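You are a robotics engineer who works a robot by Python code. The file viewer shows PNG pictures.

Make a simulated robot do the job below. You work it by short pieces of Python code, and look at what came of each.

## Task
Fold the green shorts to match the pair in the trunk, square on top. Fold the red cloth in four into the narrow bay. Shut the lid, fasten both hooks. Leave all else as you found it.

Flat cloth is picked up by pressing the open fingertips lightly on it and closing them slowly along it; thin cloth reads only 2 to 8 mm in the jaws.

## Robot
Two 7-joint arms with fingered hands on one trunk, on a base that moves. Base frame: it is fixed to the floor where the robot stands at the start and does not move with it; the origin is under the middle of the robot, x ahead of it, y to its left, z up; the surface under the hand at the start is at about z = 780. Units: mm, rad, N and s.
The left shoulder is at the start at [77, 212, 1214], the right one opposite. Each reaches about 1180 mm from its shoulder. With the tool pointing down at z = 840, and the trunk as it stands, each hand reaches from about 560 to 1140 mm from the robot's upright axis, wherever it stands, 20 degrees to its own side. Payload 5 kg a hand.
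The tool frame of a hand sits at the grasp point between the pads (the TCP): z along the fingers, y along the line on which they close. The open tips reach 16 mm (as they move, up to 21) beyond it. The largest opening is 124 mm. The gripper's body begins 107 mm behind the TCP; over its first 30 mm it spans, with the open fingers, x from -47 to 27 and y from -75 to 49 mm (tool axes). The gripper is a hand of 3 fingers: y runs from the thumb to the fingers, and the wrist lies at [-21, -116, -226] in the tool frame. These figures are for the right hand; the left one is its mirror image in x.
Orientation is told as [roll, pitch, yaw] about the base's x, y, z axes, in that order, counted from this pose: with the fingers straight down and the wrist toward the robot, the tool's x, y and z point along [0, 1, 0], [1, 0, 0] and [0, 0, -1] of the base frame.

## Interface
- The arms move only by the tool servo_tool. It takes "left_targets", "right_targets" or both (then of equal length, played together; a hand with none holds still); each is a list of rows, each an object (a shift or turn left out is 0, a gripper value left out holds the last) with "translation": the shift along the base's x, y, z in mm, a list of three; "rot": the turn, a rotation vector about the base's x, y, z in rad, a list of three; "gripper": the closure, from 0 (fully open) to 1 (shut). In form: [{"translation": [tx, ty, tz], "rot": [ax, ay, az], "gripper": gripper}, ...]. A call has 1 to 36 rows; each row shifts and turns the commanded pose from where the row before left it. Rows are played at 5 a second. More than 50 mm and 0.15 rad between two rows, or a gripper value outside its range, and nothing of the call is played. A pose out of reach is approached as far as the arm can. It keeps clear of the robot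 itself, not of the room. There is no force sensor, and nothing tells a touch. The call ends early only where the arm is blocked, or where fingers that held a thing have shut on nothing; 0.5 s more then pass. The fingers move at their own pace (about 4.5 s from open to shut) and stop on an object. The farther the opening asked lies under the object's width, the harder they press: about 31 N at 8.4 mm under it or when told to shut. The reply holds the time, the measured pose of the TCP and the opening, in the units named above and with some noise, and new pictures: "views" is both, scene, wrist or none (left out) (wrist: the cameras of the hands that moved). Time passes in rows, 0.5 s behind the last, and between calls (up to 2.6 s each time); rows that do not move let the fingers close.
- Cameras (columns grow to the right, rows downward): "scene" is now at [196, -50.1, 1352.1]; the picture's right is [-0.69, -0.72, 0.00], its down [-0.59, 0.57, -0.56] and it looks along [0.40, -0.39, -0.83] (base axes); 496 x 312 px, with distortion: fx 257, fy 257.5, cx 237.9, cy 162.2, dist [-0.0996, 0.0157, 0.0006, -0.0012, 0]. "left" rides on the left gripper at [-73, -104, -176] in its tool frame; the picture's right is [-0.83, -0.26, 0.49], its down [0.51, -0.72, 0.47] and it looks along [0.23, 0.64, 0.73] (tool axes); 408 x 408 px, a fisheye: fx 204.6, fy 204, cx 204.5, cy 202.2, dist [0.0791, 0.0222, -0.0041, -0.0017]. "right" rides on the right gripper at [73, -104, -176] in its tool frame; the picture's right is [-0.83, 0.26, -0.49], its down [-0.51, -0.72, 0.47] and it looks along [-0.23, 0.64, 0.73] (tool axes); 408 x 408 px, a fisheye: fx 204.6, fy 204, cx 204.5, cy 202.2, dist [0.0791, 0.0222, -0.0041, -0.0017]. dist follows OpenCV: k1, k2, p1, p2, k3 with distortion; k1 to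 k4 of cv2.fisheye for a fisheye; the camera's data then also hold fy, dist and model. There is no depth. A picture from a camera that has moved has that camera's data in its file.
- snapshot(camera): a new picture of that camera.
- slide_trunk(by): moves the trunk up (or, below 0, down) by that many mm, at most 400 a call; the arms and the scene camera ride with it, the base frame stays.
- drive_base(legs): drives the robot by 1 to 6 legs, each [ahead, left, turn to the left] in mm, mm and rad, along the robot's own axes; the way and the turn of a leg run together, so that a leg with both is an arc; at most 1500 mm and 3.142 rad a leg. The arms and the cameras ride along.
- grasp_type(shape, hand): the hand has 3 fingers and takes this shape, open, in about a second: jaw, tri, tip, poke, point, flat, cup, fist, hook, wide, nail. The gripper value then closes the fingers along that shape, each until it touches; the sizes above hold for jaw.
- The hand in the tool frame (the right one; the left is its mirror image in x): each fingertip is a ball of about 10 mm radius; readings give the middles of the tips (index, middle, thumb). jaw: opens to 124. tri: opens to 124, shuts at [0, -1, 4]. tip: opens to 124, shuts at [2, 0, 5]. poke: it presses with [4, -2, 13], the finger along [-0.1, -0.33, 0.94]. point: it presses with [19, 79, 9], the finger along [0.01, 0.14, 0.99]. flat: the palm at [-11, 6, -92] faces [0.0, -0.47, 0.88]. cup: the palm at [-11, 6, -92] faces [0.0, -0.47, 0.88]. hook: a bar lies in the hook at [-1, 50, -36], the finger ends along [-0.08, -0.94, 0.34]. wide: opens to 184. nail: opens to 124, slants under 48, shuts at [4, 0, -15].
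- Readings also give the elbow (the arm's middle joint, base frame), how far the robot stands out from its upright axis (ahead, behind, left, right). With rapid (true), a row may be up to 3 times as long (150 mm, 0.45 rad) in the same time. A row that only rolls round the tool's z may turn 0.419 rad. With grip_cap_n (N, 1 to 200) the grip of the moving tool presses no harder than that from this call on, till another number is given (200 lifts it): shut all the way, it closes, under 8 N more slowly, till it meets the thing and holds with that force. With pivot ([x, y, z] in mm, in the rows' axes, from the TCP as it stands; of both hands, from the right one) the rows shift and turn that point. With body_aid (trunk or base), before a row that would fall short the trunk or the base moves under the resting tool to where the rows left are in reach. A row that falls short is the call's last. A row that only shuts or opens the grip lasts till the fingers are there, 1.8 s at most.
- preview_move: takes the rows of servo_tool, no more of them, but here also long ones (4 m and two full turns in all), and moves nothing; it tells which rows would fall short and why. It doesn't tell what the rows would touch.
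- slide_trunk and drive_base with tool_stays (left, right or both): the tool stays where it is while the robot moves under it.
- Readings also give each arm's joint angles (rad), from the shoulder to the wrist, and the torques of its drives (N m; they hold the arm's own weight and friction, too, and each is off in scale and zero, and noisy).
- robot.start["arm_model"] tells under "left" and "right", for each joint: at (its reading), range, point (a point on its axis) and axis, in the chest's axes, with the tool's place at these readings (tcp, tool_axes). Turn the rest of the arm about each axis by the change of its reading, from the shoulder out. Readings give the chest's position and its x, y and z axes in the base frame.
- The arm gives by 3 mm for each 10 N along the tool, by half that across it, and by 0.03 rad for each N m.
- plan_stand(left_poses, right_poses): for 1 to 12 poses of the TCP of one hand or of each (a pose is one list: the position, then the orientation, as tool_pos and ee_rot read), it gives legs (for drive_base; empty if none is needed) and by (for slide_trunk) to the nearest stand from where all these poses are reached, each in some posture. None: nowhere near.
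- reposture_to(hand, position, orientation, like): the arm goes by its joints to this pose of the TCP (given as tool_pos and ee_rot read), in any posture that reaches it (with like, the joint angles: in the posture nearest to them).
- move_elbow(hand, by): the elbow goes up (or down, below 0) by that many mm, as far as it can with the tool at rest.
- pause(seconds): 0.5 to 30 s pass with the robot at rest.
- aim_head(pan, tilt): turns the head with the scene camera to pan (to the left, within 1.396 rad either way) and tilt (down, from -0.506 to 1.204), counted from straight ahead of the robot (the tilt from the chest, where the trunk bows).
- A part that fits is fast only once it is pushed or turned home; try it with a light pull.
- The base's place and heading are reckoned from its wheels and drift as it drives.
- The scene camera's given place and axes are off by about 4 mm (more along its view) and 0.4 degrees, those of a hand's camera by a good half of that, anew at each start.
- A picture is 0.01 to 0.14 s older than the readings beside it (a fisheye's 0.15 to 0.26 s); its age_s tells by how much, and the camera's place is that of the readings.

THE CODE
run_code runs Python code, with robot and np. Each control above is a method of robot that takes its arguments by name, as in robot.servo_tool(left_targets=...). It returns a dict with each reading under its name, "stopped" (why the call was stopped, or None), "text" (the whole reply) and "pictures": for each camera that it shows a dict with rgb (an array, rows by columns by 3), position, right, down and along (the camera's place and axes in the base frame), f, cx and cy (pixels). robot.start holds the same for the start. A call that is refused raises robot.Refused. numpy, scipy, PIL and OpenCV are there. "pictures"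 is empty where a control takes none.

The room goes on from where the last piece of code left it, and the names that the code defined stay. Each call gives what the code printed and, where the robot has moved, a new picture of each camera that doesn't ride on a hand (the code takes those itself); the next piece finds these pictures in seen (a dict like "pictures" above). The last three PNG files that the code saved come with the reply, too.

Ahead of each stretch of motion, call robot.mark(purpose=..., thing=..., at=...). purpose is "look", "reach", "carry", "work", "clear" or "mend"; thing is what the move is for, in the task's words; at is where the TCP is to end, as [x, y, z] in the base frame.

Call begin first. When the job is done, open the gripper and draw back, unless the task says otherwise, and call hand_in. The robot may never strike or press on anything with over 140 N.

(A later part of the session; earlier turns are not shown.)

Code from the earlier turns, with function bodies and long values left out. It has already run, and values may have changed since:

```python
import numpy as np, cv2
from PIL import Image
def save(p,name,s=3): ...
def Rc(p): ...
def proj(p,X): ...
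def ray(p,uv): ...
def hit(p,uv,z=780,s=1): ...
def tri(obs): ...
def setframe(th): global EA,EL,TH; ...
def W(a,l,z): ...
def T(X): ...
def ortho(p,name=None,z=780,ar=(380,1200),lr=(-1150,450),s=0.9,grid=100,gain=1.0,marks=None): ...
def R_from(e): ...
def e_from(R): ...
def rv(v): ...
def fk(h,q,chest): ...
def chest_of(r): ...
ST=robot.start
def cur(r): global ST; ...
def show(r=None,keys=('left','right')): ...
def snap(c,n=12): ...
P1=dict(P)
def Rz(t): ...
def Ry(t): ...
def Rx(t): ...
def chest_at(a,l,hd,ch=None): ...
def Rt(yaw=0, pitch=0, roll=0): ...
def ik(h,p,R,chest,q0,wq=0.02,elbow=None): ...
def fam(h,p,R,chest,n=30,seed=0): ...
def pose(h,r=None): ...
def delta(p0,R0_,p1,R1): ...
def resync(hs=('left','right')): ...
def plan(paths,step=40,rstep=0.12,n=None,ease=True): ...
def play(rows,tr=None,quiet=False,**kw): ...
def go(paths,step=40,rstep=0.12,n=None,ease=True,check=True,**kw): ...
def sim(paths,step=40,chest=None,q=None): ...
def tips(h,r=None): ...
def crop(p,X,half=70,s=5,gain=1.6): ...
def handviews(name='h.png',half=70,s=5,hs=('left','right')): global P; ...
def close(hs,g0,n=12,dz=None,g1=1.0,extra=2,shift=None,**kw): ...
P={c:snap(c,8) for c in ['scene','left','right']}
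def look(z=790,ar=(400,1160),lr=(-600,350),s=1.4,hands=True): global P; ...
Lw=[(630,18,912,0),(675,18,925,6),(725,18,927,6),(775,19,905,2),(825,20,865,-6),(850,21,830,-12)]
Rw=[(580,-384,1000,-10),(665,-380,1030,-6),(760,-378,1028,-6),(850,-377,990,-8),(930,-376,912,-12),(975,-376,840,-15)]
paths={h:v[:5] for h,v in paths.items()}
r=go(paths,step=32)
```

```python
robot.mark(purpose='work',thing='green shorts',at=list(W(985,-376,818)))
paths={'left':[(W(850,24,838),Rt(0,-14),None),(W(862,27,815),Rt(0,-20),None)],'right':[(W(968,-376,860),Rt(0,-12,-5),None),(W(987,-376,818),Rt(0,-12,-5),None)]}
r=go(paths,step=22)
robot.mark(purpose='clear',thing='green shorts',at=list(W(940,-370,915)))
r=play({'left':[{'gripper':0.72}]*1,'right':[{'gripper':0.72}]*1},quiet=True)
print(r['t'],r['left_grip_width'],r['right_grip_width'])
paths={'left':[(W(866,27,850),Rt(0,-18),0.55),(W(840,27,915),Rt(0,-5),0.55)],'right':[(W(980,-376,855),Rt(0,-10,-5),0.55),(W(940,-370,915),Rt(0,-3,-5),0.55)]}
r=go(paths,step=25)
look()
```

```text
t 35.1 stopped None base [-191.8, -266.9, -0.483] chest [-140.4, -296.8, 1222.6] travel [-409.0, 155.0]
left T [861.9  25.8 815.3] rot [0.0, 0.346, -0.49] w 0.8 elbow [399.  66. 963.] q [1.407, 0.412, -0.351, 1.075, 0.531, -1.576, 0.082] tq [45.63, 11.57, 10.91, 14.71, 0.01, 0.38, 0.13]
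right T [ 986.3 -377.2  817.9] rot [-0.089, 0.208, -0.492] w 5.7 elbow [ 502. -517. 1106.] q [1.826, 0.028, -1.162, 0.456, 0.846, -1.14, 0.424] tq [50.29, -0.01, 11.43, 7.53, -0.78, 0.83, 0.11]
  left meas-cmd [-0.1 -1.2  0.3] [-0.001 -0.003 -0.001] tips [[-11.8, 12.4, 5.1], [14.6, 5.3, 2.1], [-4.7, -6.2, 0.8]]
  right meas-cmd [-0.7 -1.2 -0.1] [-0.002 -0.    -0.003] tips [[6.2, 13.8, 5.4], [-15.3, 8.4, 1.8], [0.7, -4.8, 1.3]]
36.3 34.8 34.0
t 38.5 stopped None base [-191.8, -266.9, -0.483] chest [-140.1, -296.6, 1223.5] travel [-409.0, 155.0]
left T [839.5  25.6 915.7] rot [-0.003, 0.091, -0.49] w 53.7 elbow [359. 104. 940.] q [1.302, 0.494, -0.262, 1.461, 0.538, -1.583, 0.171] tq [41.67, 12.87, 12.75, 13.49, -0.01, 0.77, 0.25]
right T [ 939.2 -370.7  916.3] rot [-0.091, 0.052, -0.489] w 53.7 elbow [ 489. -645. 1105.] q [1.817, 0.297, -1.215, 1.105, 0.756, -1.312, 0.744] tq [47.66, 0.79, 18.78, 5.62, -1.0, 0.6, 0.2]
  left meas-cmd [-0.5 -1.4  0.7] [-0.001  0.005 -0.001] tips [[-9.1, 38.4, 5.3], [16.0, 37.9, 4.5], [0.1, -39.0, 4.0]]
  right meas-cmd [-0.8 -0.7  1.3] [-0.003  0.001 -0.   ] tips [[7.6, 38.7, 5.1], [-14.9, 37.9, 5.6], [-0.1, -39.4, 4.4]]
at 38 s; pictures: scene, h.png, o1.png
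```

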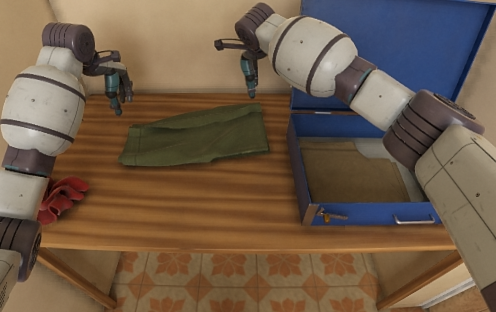

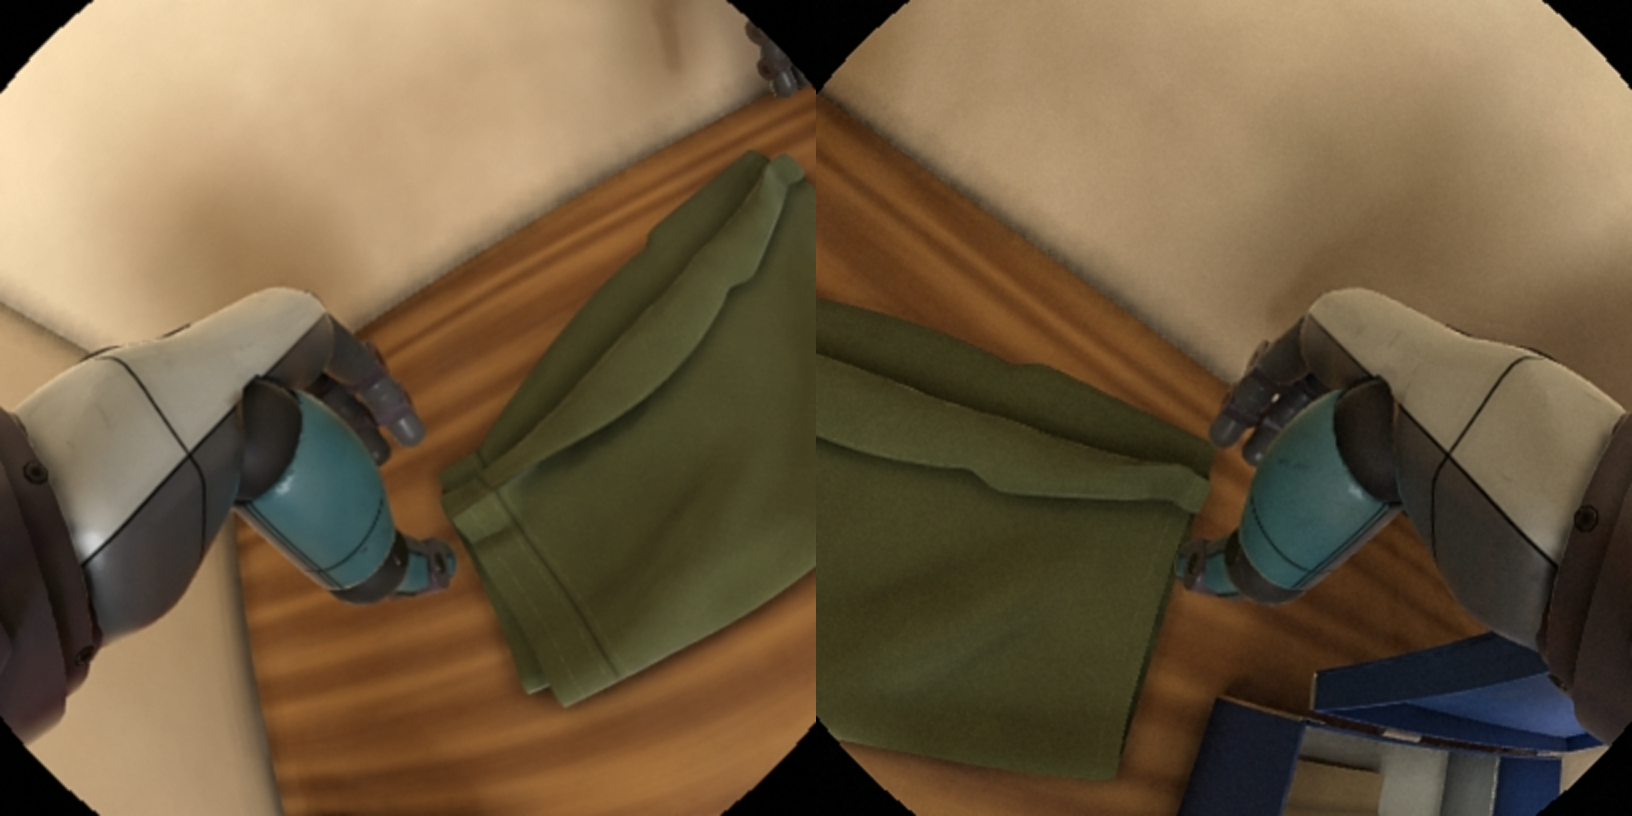

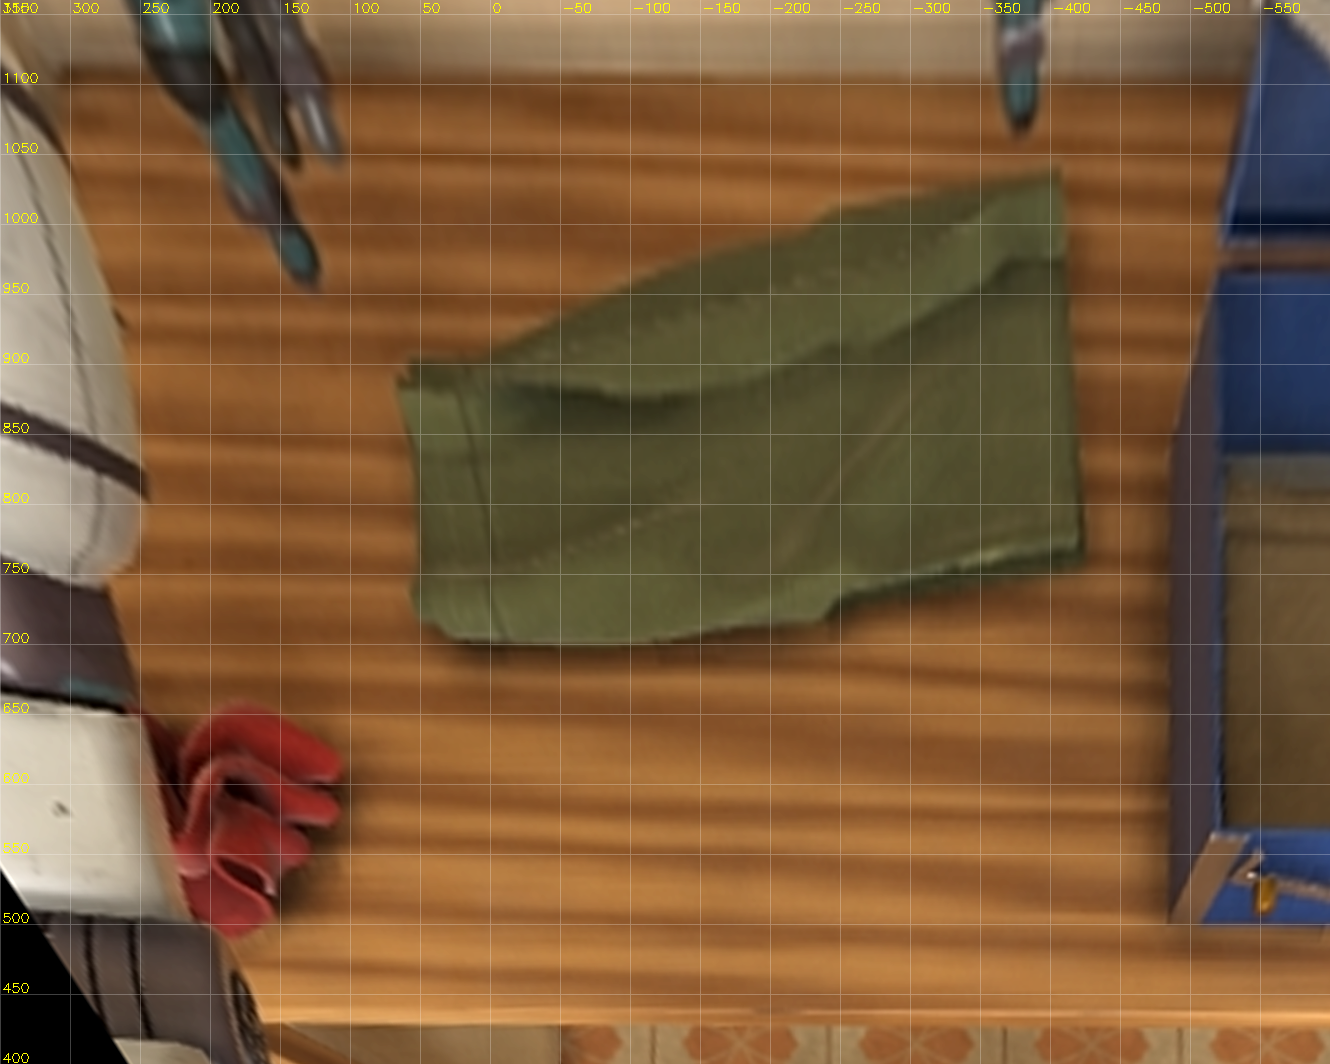

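```python
def TT(obs):
    X,e=tri(obs); return T(X).round(),e
def opix(p,a,l,z=790): return tuple(proj(p,W(a,l,z)))
print('notch',TT([(P['left'],(727,289),2),(P['right'],(156,468),2),(P['scene'],opix(P['scene'],915,-248),1)]))
print('flap hem corner',TT([(P['left'],(803,178),2),(P['right'],(383,513),2),(P['scene'],opix(P['scene'],977,-408),1)]))
print('lower notch',TT([(P['left'],(648,240),2),(P['right'],(205,364),2)]))
print('waist corner top',TT([(P['left'],(441,500),2),(P['scene'],opix(P['scene'],888,66),1)]))
print('waist fold',TT([(P['left'],(563,707),2),(P['scene'],opix(P['scene'],704,30),1)]))
a=ortho(P['left'],None,z=800,ar=(660,1080),lr=(-450,100),s=2,grid=50,gain=1.8)
b=ortho(P['right'],None,z=800,ar=(660,1080),lr=(-450,100),s=2,grid=50,gain=1.8)
Image.fromarray(a).save('o1.png');Image.fromarray(b).save('o2.png')
```

```text
notch (array([ 908., -248.,  796.]), [3.1, 3.5, 0.7])
flap hem corner (array([ 963., -409.,  800.]), [5.4, 5.8, 2.5])
lower notch (array([ 994., -231.,  799.]), [3.4, 3.4])
waist corner top (array([867.,  49., 808.]), [4.8, 4.8])
waist fold (array([697.,  23., 798.]), [1.3, 1.3])
at 38 s; pictures: o1.png, o2.png
```

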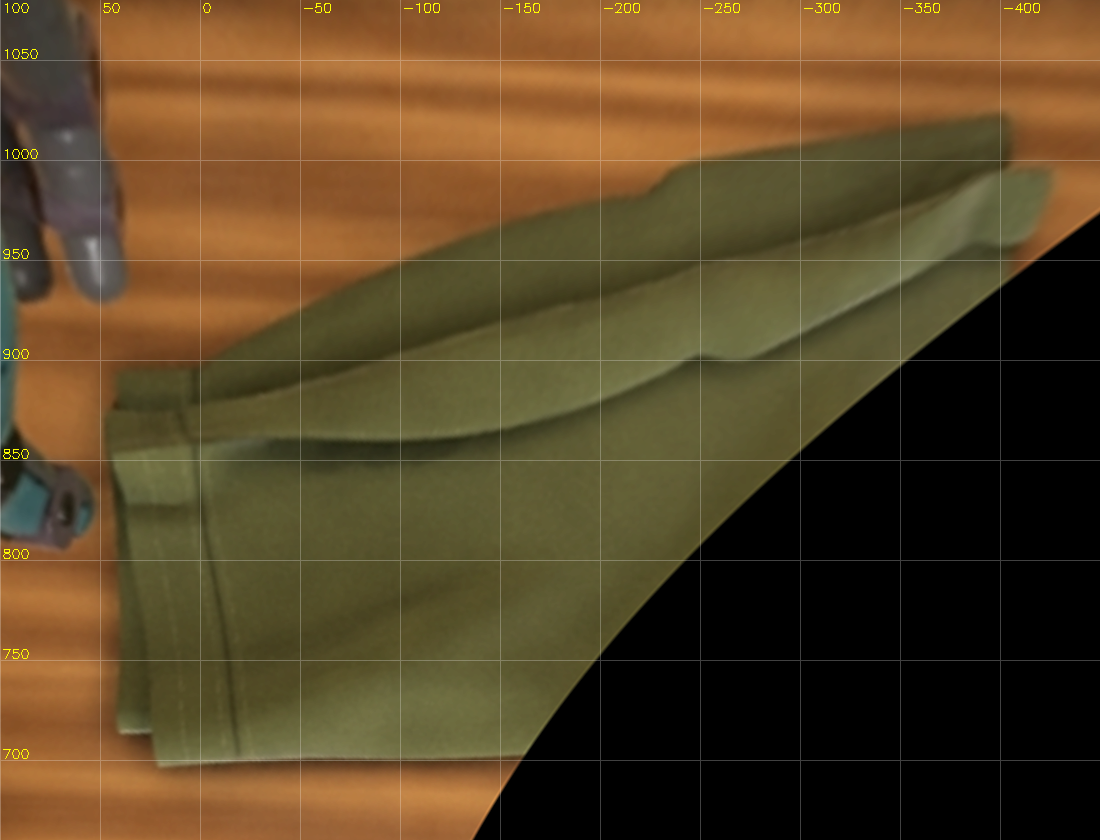

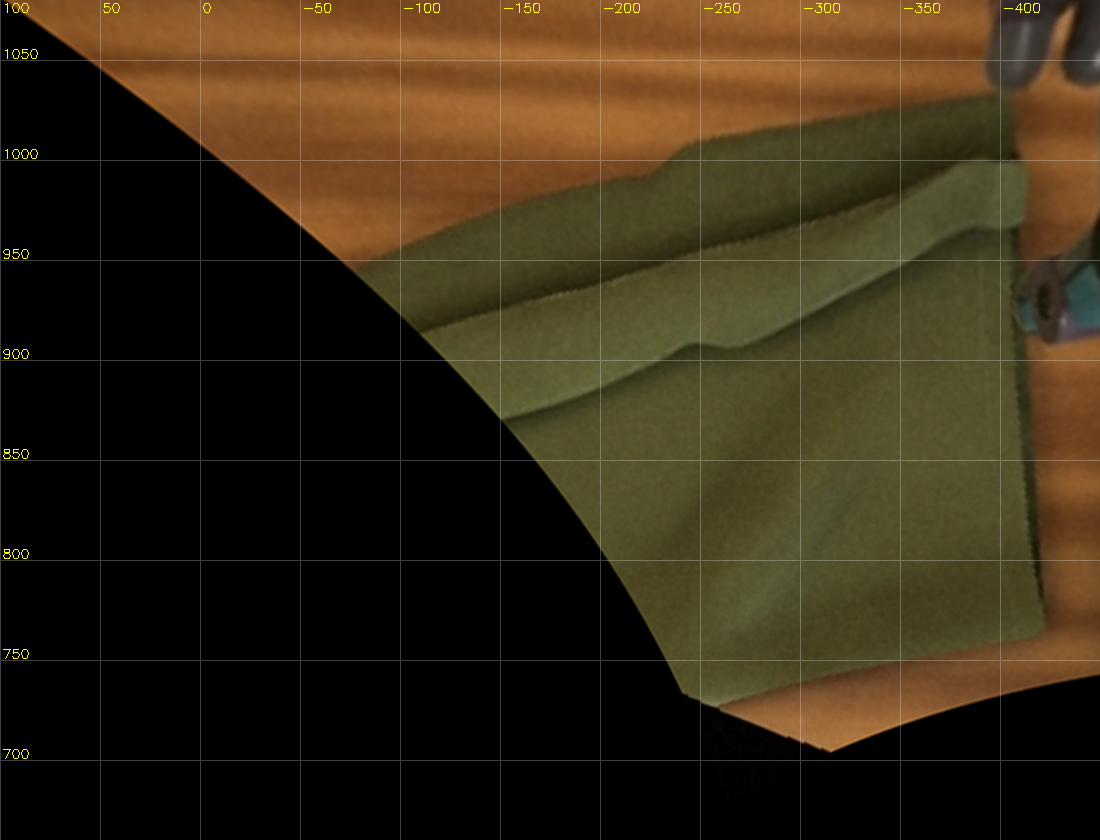

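```python
robot.mark(purpose='mend',thing='green shorts',at=list(W(835,-90,800)))
for h in ['left','right']:
    r=cur(robot.grasp_type(shape='poke',hand=h))
print(r['left_fingertips'],r['right_fingertips'],r['left_grip_width']); show()
def tcp_for(tip,R,off): return W(*tip)-R@np.array(off)
offL=r['left_fingertips'][0]; offR=r['right_fingertips'][0]
RL=Rt(-20,15); RR=Rt(20,15)
paths={'left':[(tcp_for((825,-70,850),RL,offL),RL,None),(tcp_for((832,-90,800),RL,offL),RL,None),(tcp_for((940,-90,800),RL,offL),RL,None),(tcp_for((890,45,800),RL,offL),RL,None)],
'right':[(tcp_for((885,-305,850),RR,offR),RR,None),(tcp_for((885,-290,800),RR,offR),RR,None),(tcp_for((1000,-290,800),RR,offR),RR,None),(tcp_for((1020,-400,800),RR,offR),RR,None)]}
sim(paths)
```

```text
[[-4.9, 2.4, 4.1], [12.8, -3.4, -55.7], [-8.0, -4.2, -50.2]] [[3.2, 7.4, 6.4], [-13.3, -4.1, -54.7], [16.5, -1.5, -43.8]] 0.0
t 41.7 stopped None base [-191.8, -266.9, -0.483] chest [-140.3, -296.5, 1223.5] travel [-409.0, 155.0]
left T [839.4  25.8 915.9] rot [-0.003, 0.091, -0.491] w 0.0 elbow [359. 104. 940.] q [1.302, 0.494, -0.262, 1.461, 0.538, -1.585, 0.171] tq [41.41, 12.85, 11.95, 13.7, 0.0, 0.93, 0.16]
right T [ 938.9 -370.9  916.3] rot [-0.091, 0.051, -0.489] w 0.0 elbow [ 489. -645. 1105.] q [1.817, 0.297, -1.215, 1.105, 0.756, -1.312, 0.744] tq [46.32, 0.51, 19.0, 5.6, -0.94, 0.75, 0.12]
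left 1 [829.  -4. 908.] [ 1.22  0.5  -0.24  1.57  0.57 -1.49  0.13] e 0.0 elbow [334. 106. 914.]
left 3 [822. -40. 882.] [ 1.11  0.5  -0.23  1.65  0.62 -1.32  0.05] e 0.0 elbow [300. 106. 884.]
left 5 [825. -69. 844.] [ 1.03  0.49 -0.25  1.65  0.68 -1.12 -0.07] e 0.0 elbow [274. 103. 862.]
left 7 [841. -90. 803.] [ 1.03  0.46 -0.3   1.57  0.64 -1.04 -0.07] e 0.0 elbow [278.  87. 856.]
left 9 [917. -88. 803.] [ 1.18  0.37 -0.3   1.31  0.66 -0.99 -0.19] e 0.0 elbow [338.  51. 885.]
left 11 [941. -73. 803.] [ 1.24  0.36 -0.3   1.21  0.69 -0.96 -0.25] e 0.0 elbow [357.  45. 900.]
left 13 [921. -16. 803.] [ 1.18  0.36 -0.13  1.24  0.7  -1.04 -0.39] e 0.0 elbow [339.  48. 884.]
left 15 [889.  51. 803.] [ 1.12  0.36  0.04  1.29  0.72 -1.13 -0.52] e 0.0 elbow [317.  55. 868.]
right 1 [ 913. -350.  908.] [ 1.73  0.36 -1.15  1.29  0.68 -1.26  0.75] e 0.0 elbow [ 471. -674. 1069.]
right 3 [ 889. -327.  883.] [ 1.63  0.41 -1.13  1.43  0.6  -1.11  0.73] e 0.0 elbow [ 447. -700. 1030.]
right 5 [ 876. -308.  845.] [ 1.54  0.44 -1.14  1.48  0.53 -0.93  0.71] e 0.0 elbow [ 426. -712.  998.]
right 7 [ 889. -293.  804.] [ 1.52  0.39 -1.17  1.38  0.5  -0.87  0.71] e 0.0 elbow [ 428. -690.  986.]
right 9 [ 969. -287.  804.] [ 1.61  0.26 -1.18  1.05  0.63 -0.73  0.56] e 0.0 elbow [ 461. -629. 1015.]
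right 11 [1002. -314.  804.] [ 1.64  0.24 -1.16  0.91  0.73 -0.67  0.42] e 0.0 elbow [ 469. -617. 1027.]
right 13 [1015. -359.  804.] [ 1.64  0.27 -1.13  0.88  0.81 -0.64  0.3 ] e 0.0 elbow [ 466. -633. 1028.]
right 15 [1013. -406.  804.] [ 1.62  0.33 -1.1   0.91  0.86 -0.64  0.23] e 0.0 elbow [ 457. -664. 1024.]
every row is in reach
left fingertips at the last pose, as now bent (base frame): [[806.0, -379.0, 801.0], [805.0, -351.0, 857.0], [790.0, -367.0, 851.0]]
right fingertips at the last pose, as now bent (base frame): [[711.0, -832.0, 800.0], [683.0, -845.0, 856.0], [693.0, -817.0, 847.0]]
at 42 s; pictures: scene
```

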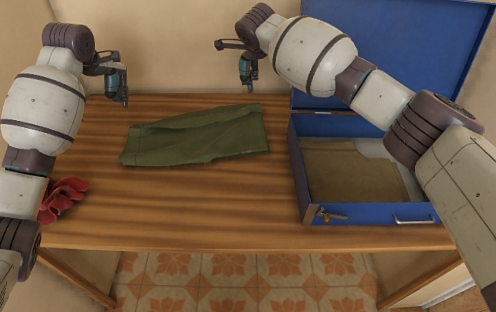

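```python
RL=Rt(-20,15); RR=Rt(8,15)
paths={'left':[(tcp_for((828,-70,850),RL,offL),RL,None),(tcp_for((835,-100,801),RL,offL),RL,None)],
'right':[(tcp_for((885,-305,850),RR,offR),RR,None),(tcp_for((885,-290,801),RR,offR),RR,None)]}
r=go(paths,step=25)
print(tips('left'),tips('right'))
handviews(half=90,s=4)
```

```text
t 44.4 stopped None base [-191.8, -266.9, -0.483] chest [-140.3, -296.5, 1223.4] travel [-409.0, 155.0]
left T [832.5 -96.  805.9] rot [0.004, -0.264, -0.839] w 0.0 elbow [272.  76. 846.] q [1.011, 0.429, -0.262, 1.607, 0.613, -1.075, -0.082] tq [35.74, 13.36, 12.02, 15.6, 0.27, 1.17, 0.21]
right T [ 876.4 -294.6  804.9] rot [0.0, -0.265, -0.351] w 0.0 elbow [ 439. -689. 1005.] q [1.581, 0.394, -1.293, 1.442, 0.344, -1.025, 1.07] tq [40.69, 0.67, 20.93, 7.07, -1.34, 0.58, 0.14]
  left meas-cmd [-1.  -1.8  1.6] [ 0.001 -0.004 -0.   ] tips [[-4.9, 2.4, 4.1], [12.8, -3.4, -55.7], [-8.0, -4.2, -50.2]]
  right meas-cmd [-0.3 -0.2 -0.4] [-0.001 -0.003 -0.002] tips [[4.3, 2.4, 4.2], [-13.4, -4.3, -57.7], [8.0, -3.9, -50.3]]
[array([ 834. , -101.7,  802.5]), array([820.1, -78.1, 858.8]), array([813.6, -97.8, 853.2])] [array([ 879.2, -289.9,  801.5]), array([ 859.2, -310.6,  859.5]), array([ 858.5, -289. ,  852.4])]
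at 44 s; pictures: scene, h.png
```

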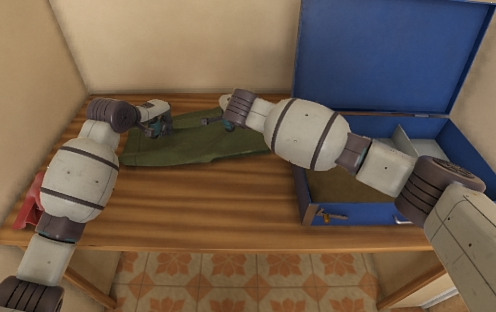

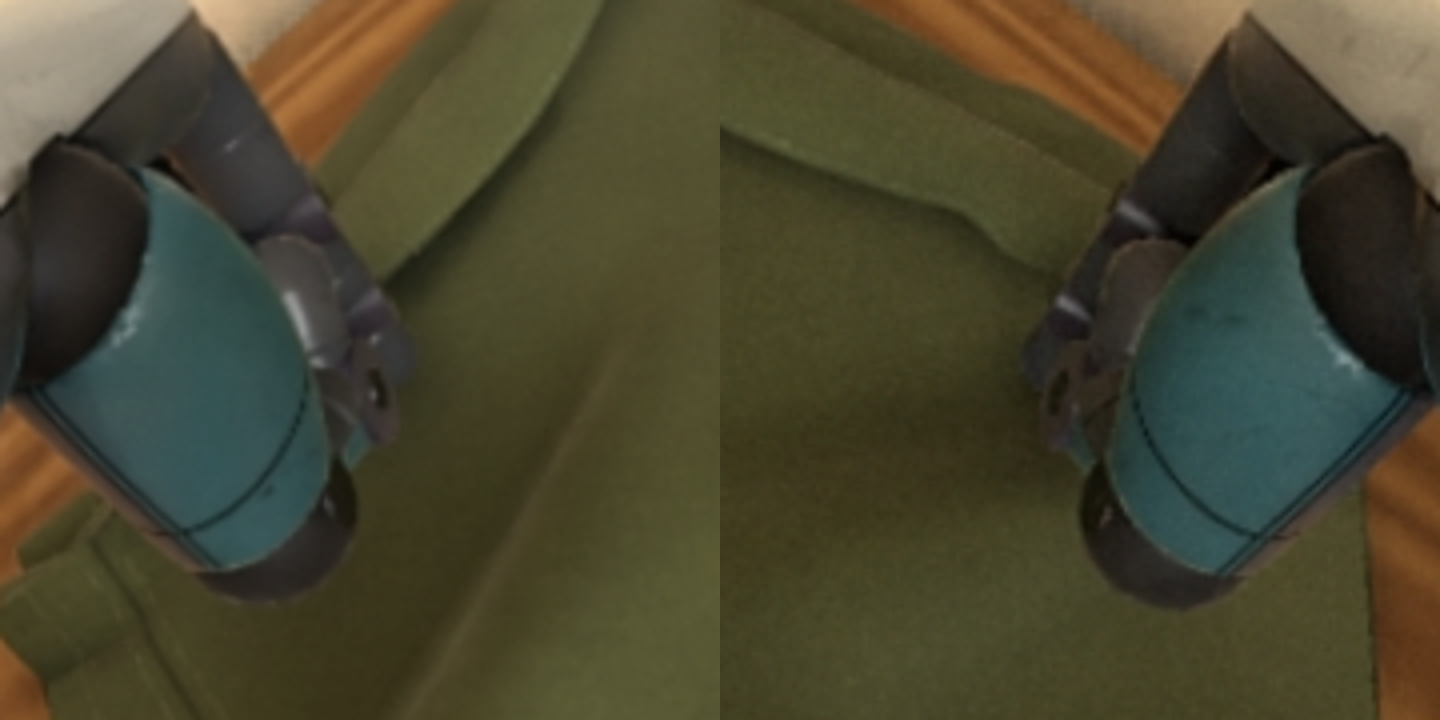

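```python
def full(name='h.png',g=1.5):
    Image.fromarray(np.hstack([cv2.resize(np.clip(P[h]['rgb']*g,0,255).astype(np.uint8),None,fx=2,fy=2,interpolation=cv2.INTER_CUBIC) for h in ['left','right']])).save(name)
full()
print(proj(P['left'],pose('right')[0]),proj(P['right'],pose('left')[0]))
Image.fromarray(np.hstack([crop(P['left'],pose('right')[0],45,8,2),crop(P['right'],pose('left')[0],45,8,2)])).save('c.png')
```

```text
[296.272 126.485] [ 24.526 149.033]
at 44 s; pictures: h.png, c.png
```

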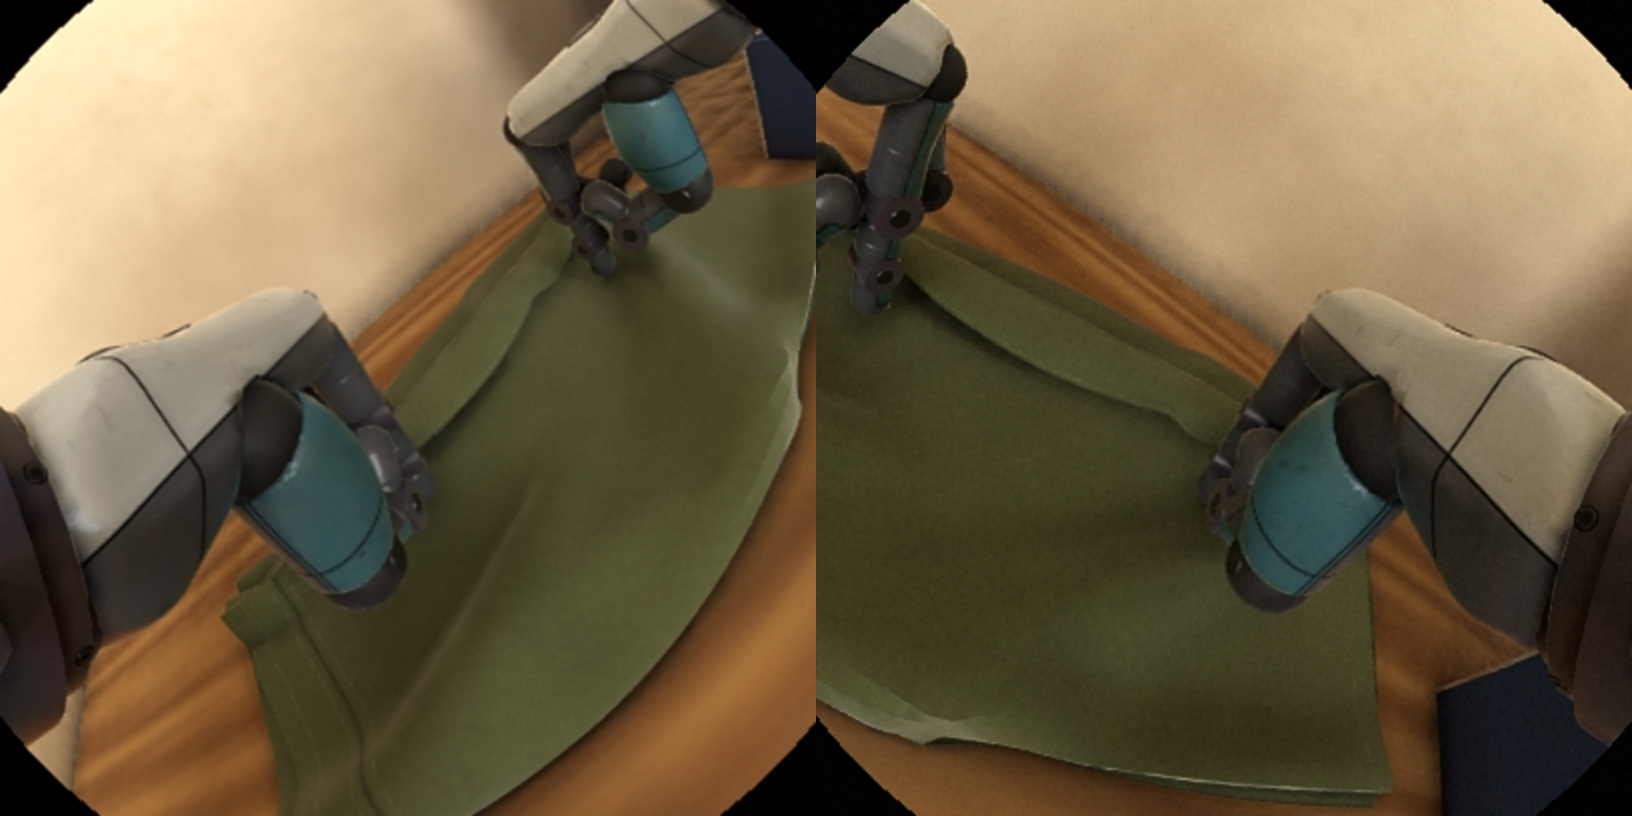

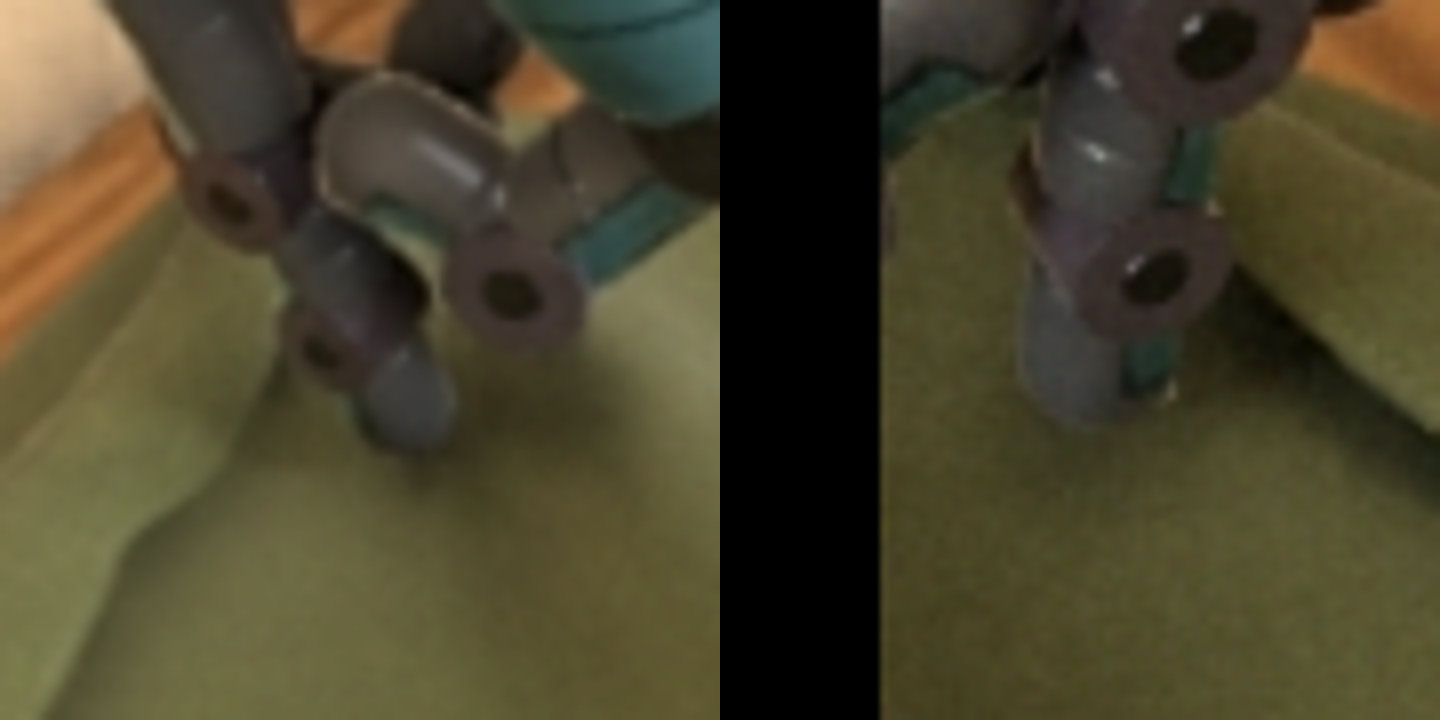

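```python
offR=ST['right_fingertips'][0]
paths={'left':[(tcp_for((845,-100,803.5),RL,offL),RL,None),(tcp_for((925,-100,803.5),RL,offL),RL,None)],
'right':[(tcp_for((892,-290,801.5),RR,offR),RR,None),(tcp_for((985,-290,801.5),RR,offR),RR,None)]}
robot.mark(purpose='mend',thing='green shorts',at=list(paths['right'][-1][0]))
r=go(paths,step=15)
look(); full()
```

```text
t 46.5 stopped None base [-191.8, -266.9, -0.483] chest [-140.5, -296.6, 1224.2] travel [-409.0, 155.0]
left T [922.8 -96.5 808. ] rot [0.005, -0.262, -0.839] w 0.0 elbow [344.  43. 888.] q [1.196, 0.358, -0.305, 1.3, 0.646, -0.993, -0.19] tq [43.34, 10.41, 11.92, 15.62, 0.53, 1.21, 0.19]
right T [ 981.7 -295.6  804.7] rot [0.0, -0.262, -0.351] w 0.0 elbow [ 471. -615. 1031.] q [1.658, 0.234, -1.271, 1.025, 0.464, -0.824, 0.888] tq [44.95, -0.13, 19.21, 7.69, -1.1, 0.98, 0.17]
  left meas-cmd [-0.7 -2.3  1.2] [ 0.003 -0.004  0.   ] tips [[-4.9, 2.4, 4.1], [12.8, -3.4, -55.7], [-8.0, -4.2, -50.2]]
  right meas-cmd [-0.5 -0.9 -0.2] [-0.    -0.    -0.002] tips [[4.3, 2.4, 4.2], [-13.4, -4.3, -57.7], [8.0, -3.9, -50.3]]
at 46 s; pictures: scene, o1.png, h.png
```

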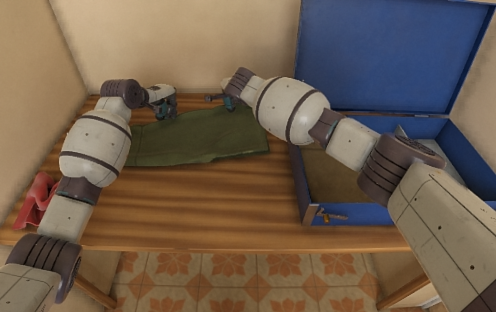

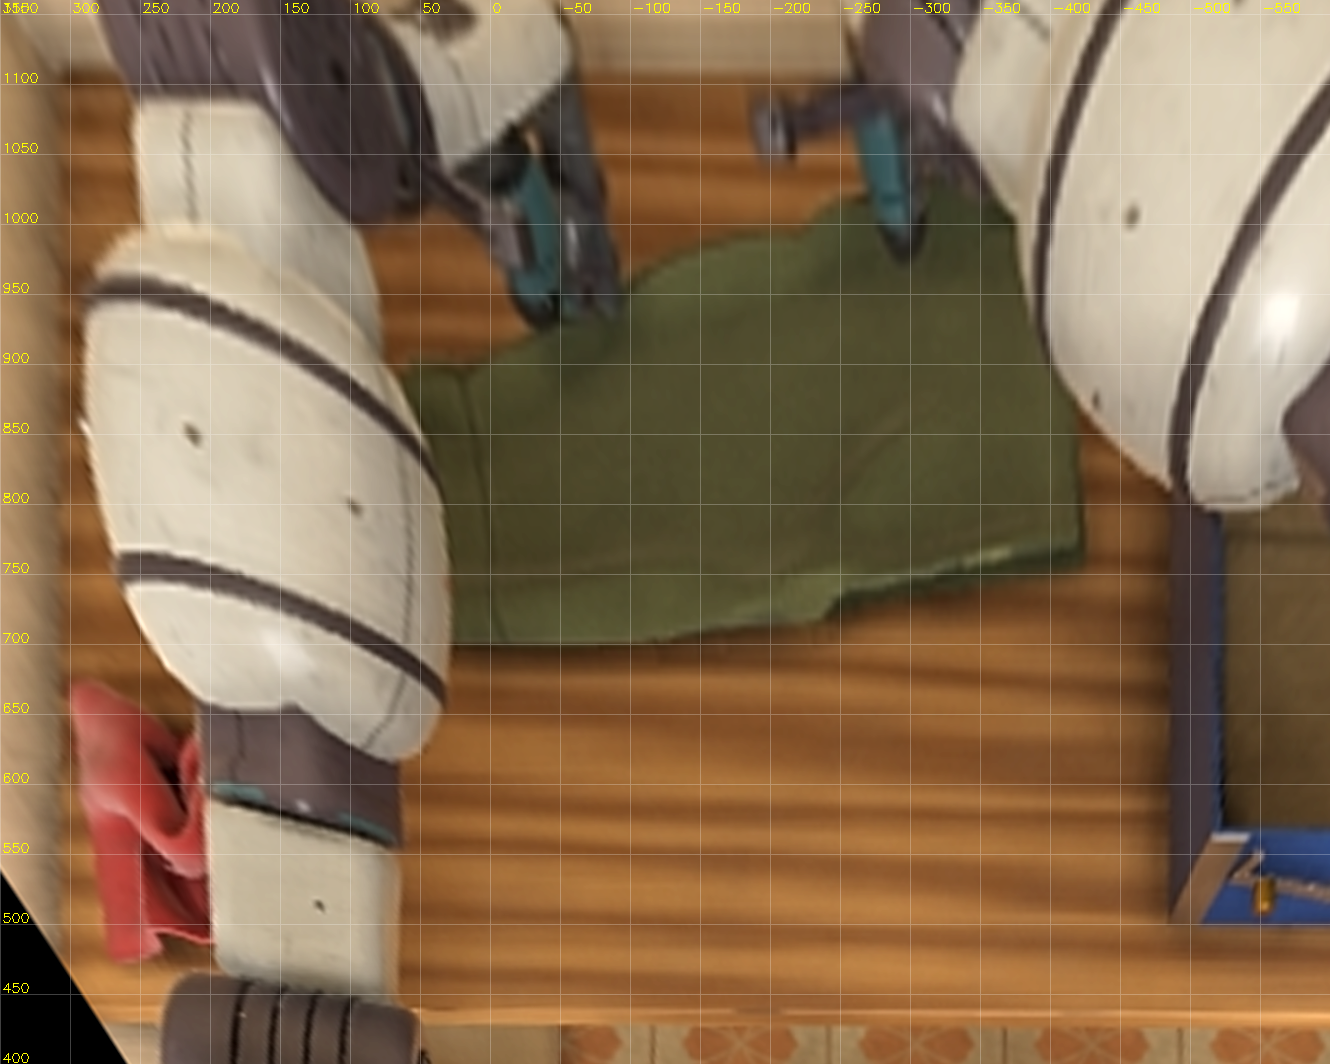

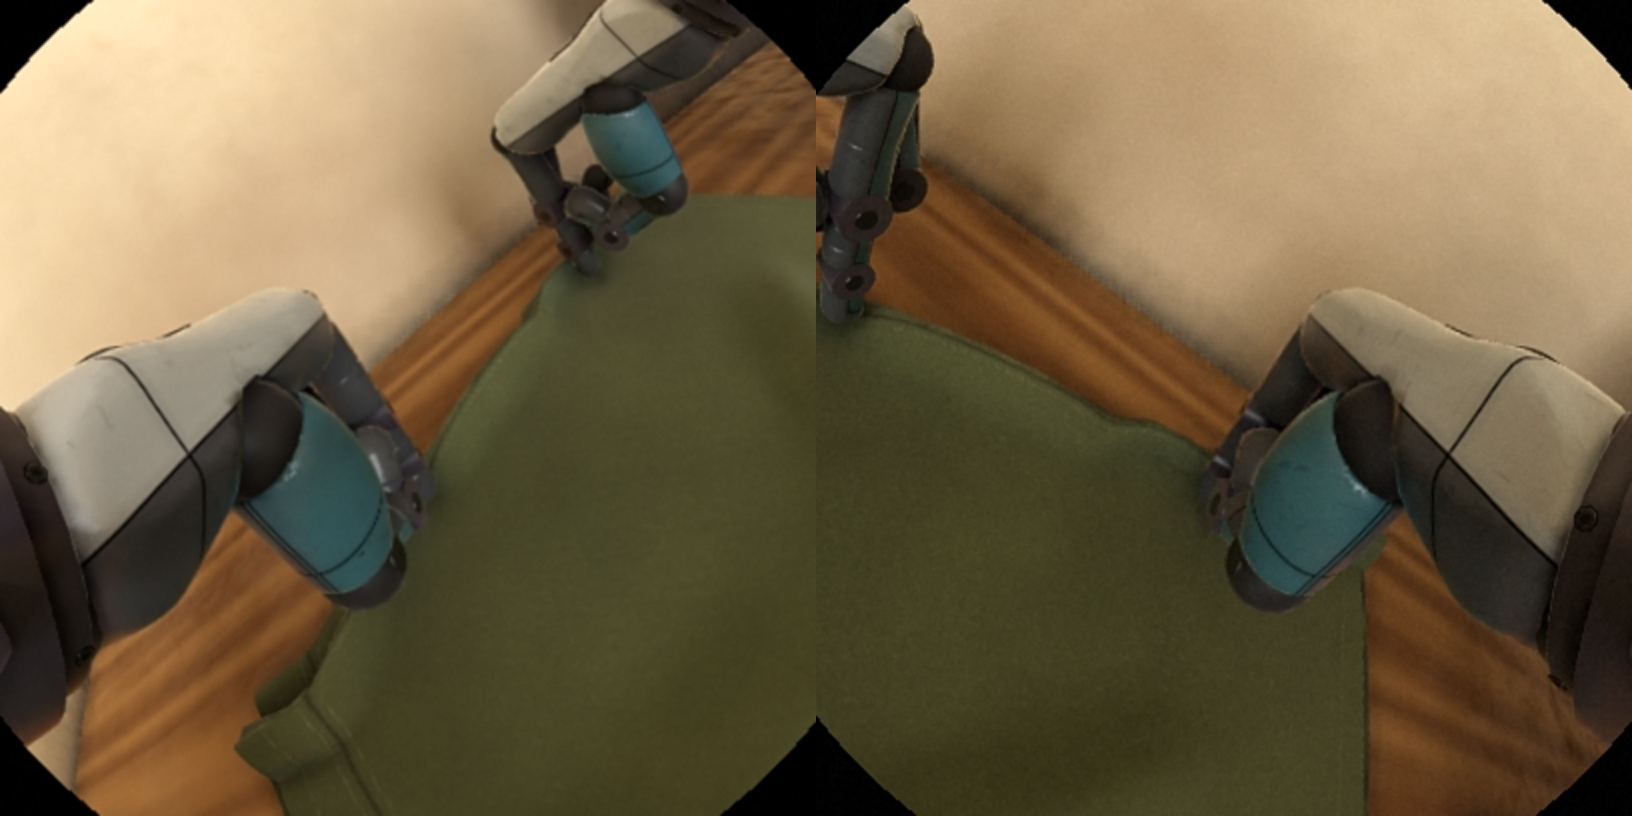

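```python
RL2=Rt(-10,12); RR2=Rt(-12,12)
Lp=[(885,-40,804),(850,10,804),(868,22,804),(900,28,805),(880,30,890)]
Rp=[(985,-335,802),(988,-380,802),(1005,-388,802),(1030,-392,803),(970,-360,900)]
paths={'left':[(tcp_for(p,R,offL),R,None) for p,R in zip(Lp,[RL,RL2,RL2,RL2,RL2])],'right':[(tcp_for(p,R,offR),R,None) for p,R in zip(Rp,[Rt(-3,14),RR2,RR2,RR2,Rt(-5,5)])]}
robot.mark(purpose='mend',thing='green shorts',at=list(paths['right'][-1][0]))
r=go(paths,step=22)
look(); full()
```

```text
t 50.3 stopped None base [-191.8, -267.0, -0.483] chest [-139.9, -296.8, 1223.2] travel [-409.0, 155.0]
left T [877.7  33.3 894.5] rot [0.0, -0.208, -0.66] w 0.0 elbow [321. 116. 909.] q [1.187, 0.518, -0.199, 1.477, 0.634, -1.208, -0.031] tq [39.83, 15.96, 12.12, 14.11, 0.31, 1.09, 0.18]
right T [ 966.6 -365.3  903.6] rot [0.0, -0.089, -0.574] w 0.0 elbow [ 482. -647. 1081.] q [1.763, 0.3, -1.185, 1.119, 0.613, -1.197, 0.902] tq [47.57, 0.4, 18.77, 5.68, -1.11, 0.8, 0.03]
  left meas-cmd [-0. -2.  1.] [0.001 0.001 0.003] tips [[-4.6, 1.0, 3.4], [12.8, -3.4, -55.7], [-8.0, -4.2, -50.2]]
  right meas-cmd [-0.3 -1.2 -0.4] [-0.001 -0.001  0.002] tips [[4.3, 2.4, 4.2], [-13.4, -4.3, -57.7], [8.0, -3.9, -50.3]]
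at 50 s; pictures: scene, o1.png, h.png
```

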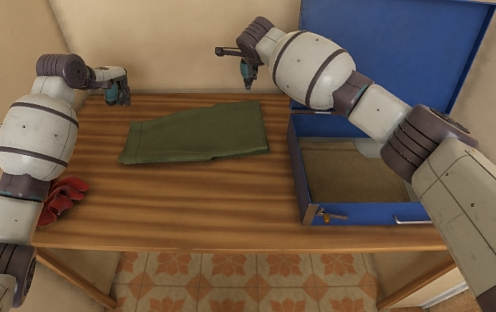

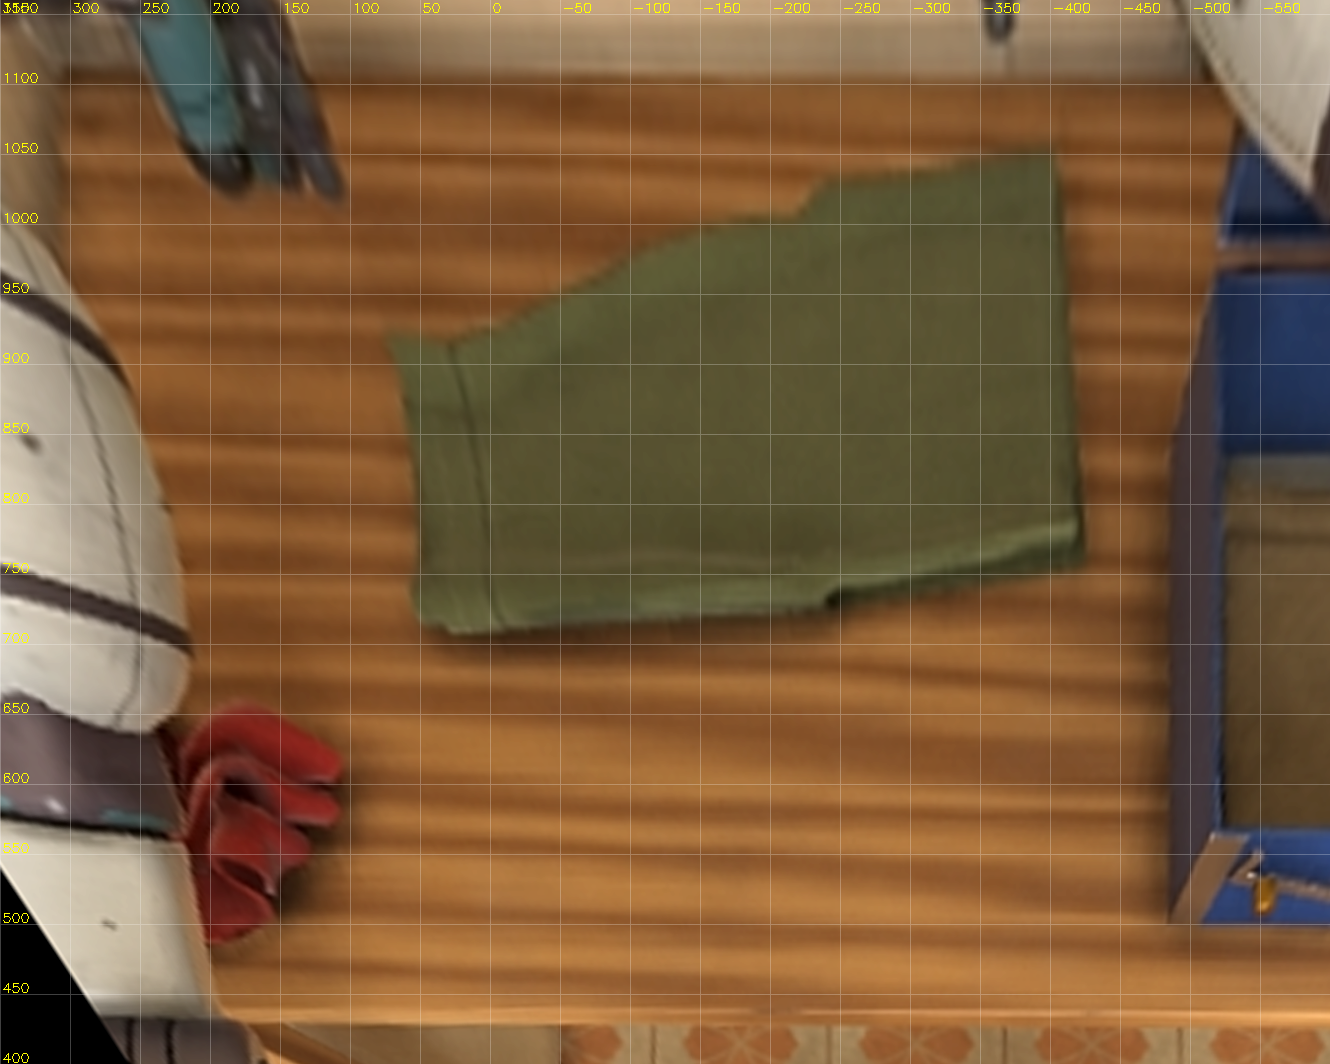

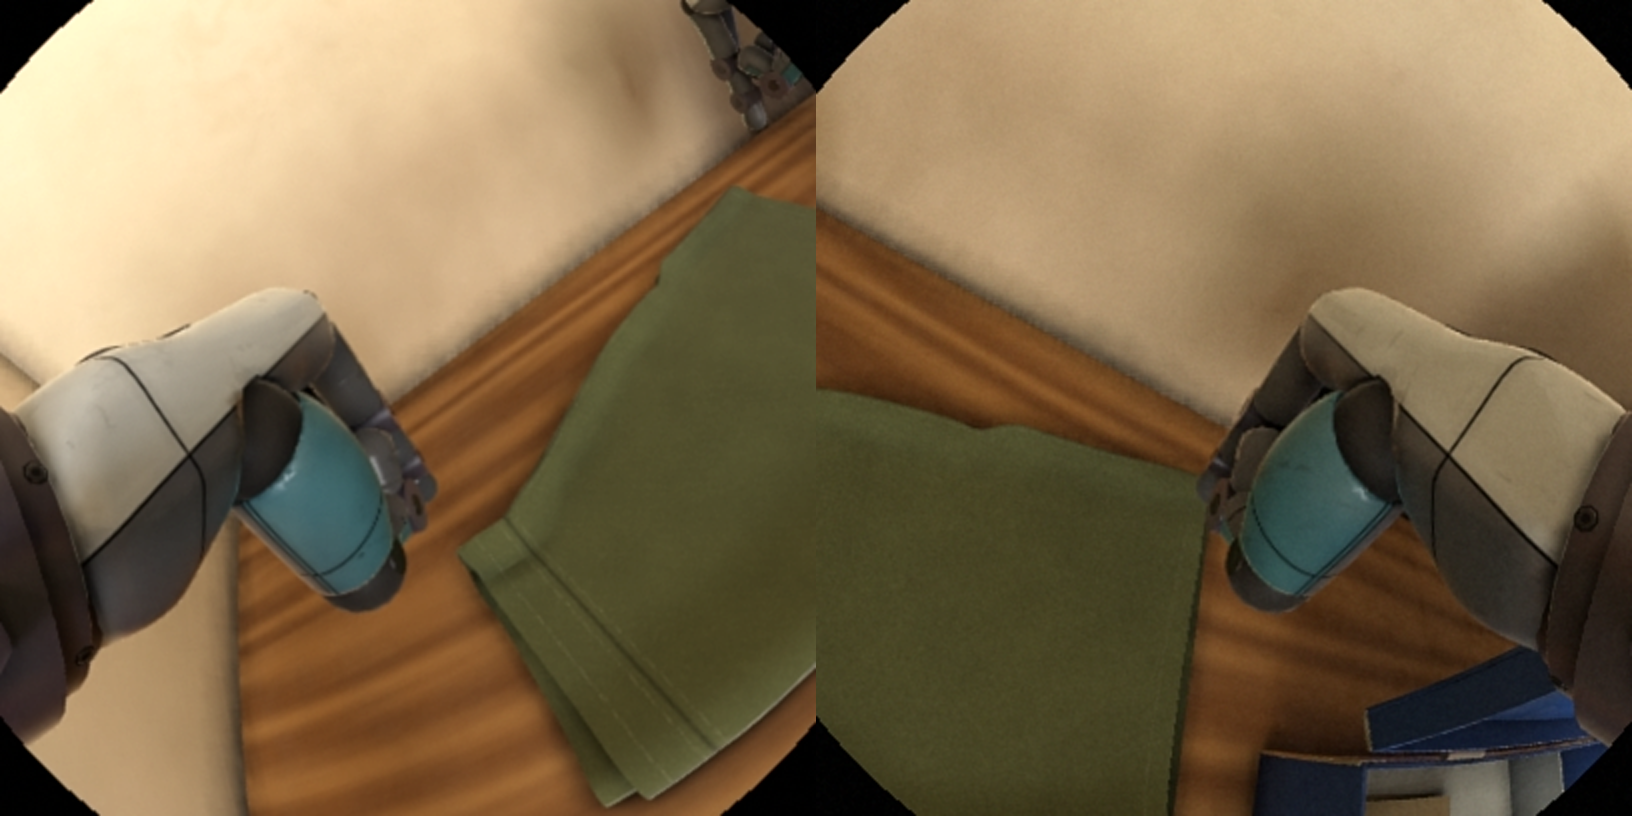

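```python
P2=dict(P)
def spheres(h,q,chest):
    p,R,pts,ax=fk(h,q,chest); sh,el,wr=pts[1],pts[3],pts[5]; out=[]
    sx=1 if h=='right' else -1
    for s in (0.3,0.5,0.7,0.85): out.append((sh+(el-sh)*s,58,'ua'))
    out.append((el,68,'el'))
    # forearm axis passes through joint 5's point and the wrist
    f0=pts[4]; u=(wr-f0)/np.linalg.norm(wr-f0)
    out.append(((el+f0)/2,50,'fa'))
    for d,rad in ((300,50),(245,55),(195,72),(150,74),(115,66),(55,45)): out.append((wr-u*d,rad,'fa'))
    hu=(pts[6]-wr)/np.linalg.norm(pts[6]-wr)
    for d,rad in ((-10,55),(35,52)): out.append((wr+hu*d,rad,'wr'))
    for c,rad in (((-12,-55,-150),42),((-5,0,-115),38),((-3,-45,-90),25),((73,-104,-176),18),((45,-104,-190),14),((-3,35,-65),28)):
        out.append((p+R@(np.array(c)*[sx,1,1]),rad,'hd'))
    return out
def draw(p,name,s=3):
    im=cv2.resize(p['rgb'],None,fx=s,fy=s,interpolation=cv2.INTER_CUBIC)
    for h in ['left','right']:
        for c,rad,_ in spheres(h,ST[h+'_joint angles'],chest_of(ST)):
            v=c-p['position']; d=np.linalg.norm(v); v/=d; e1=np.cross(v,[0,0,1.]); e1/=np.linalg.norm(e1); e2=np.cross(v,e1)
            t=np.linspace(0,2*np.pi,40); uv=proj(p,c+rad*(np.outer(np.cos(t),e1)+np.outer(np.sin(t),e2)))
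            if (uv>-900).all(): cv2.polylines(im,[((uv+.5)*s).astype(np.int32)],True,(255,255,0),1)
    Image.fromarray(im).save(name)
draw(P['scene'],'scene.png')
save(P1['right'],'right.png',3)
```

```text
at 50 s; pictures: scene.png, right.png
```

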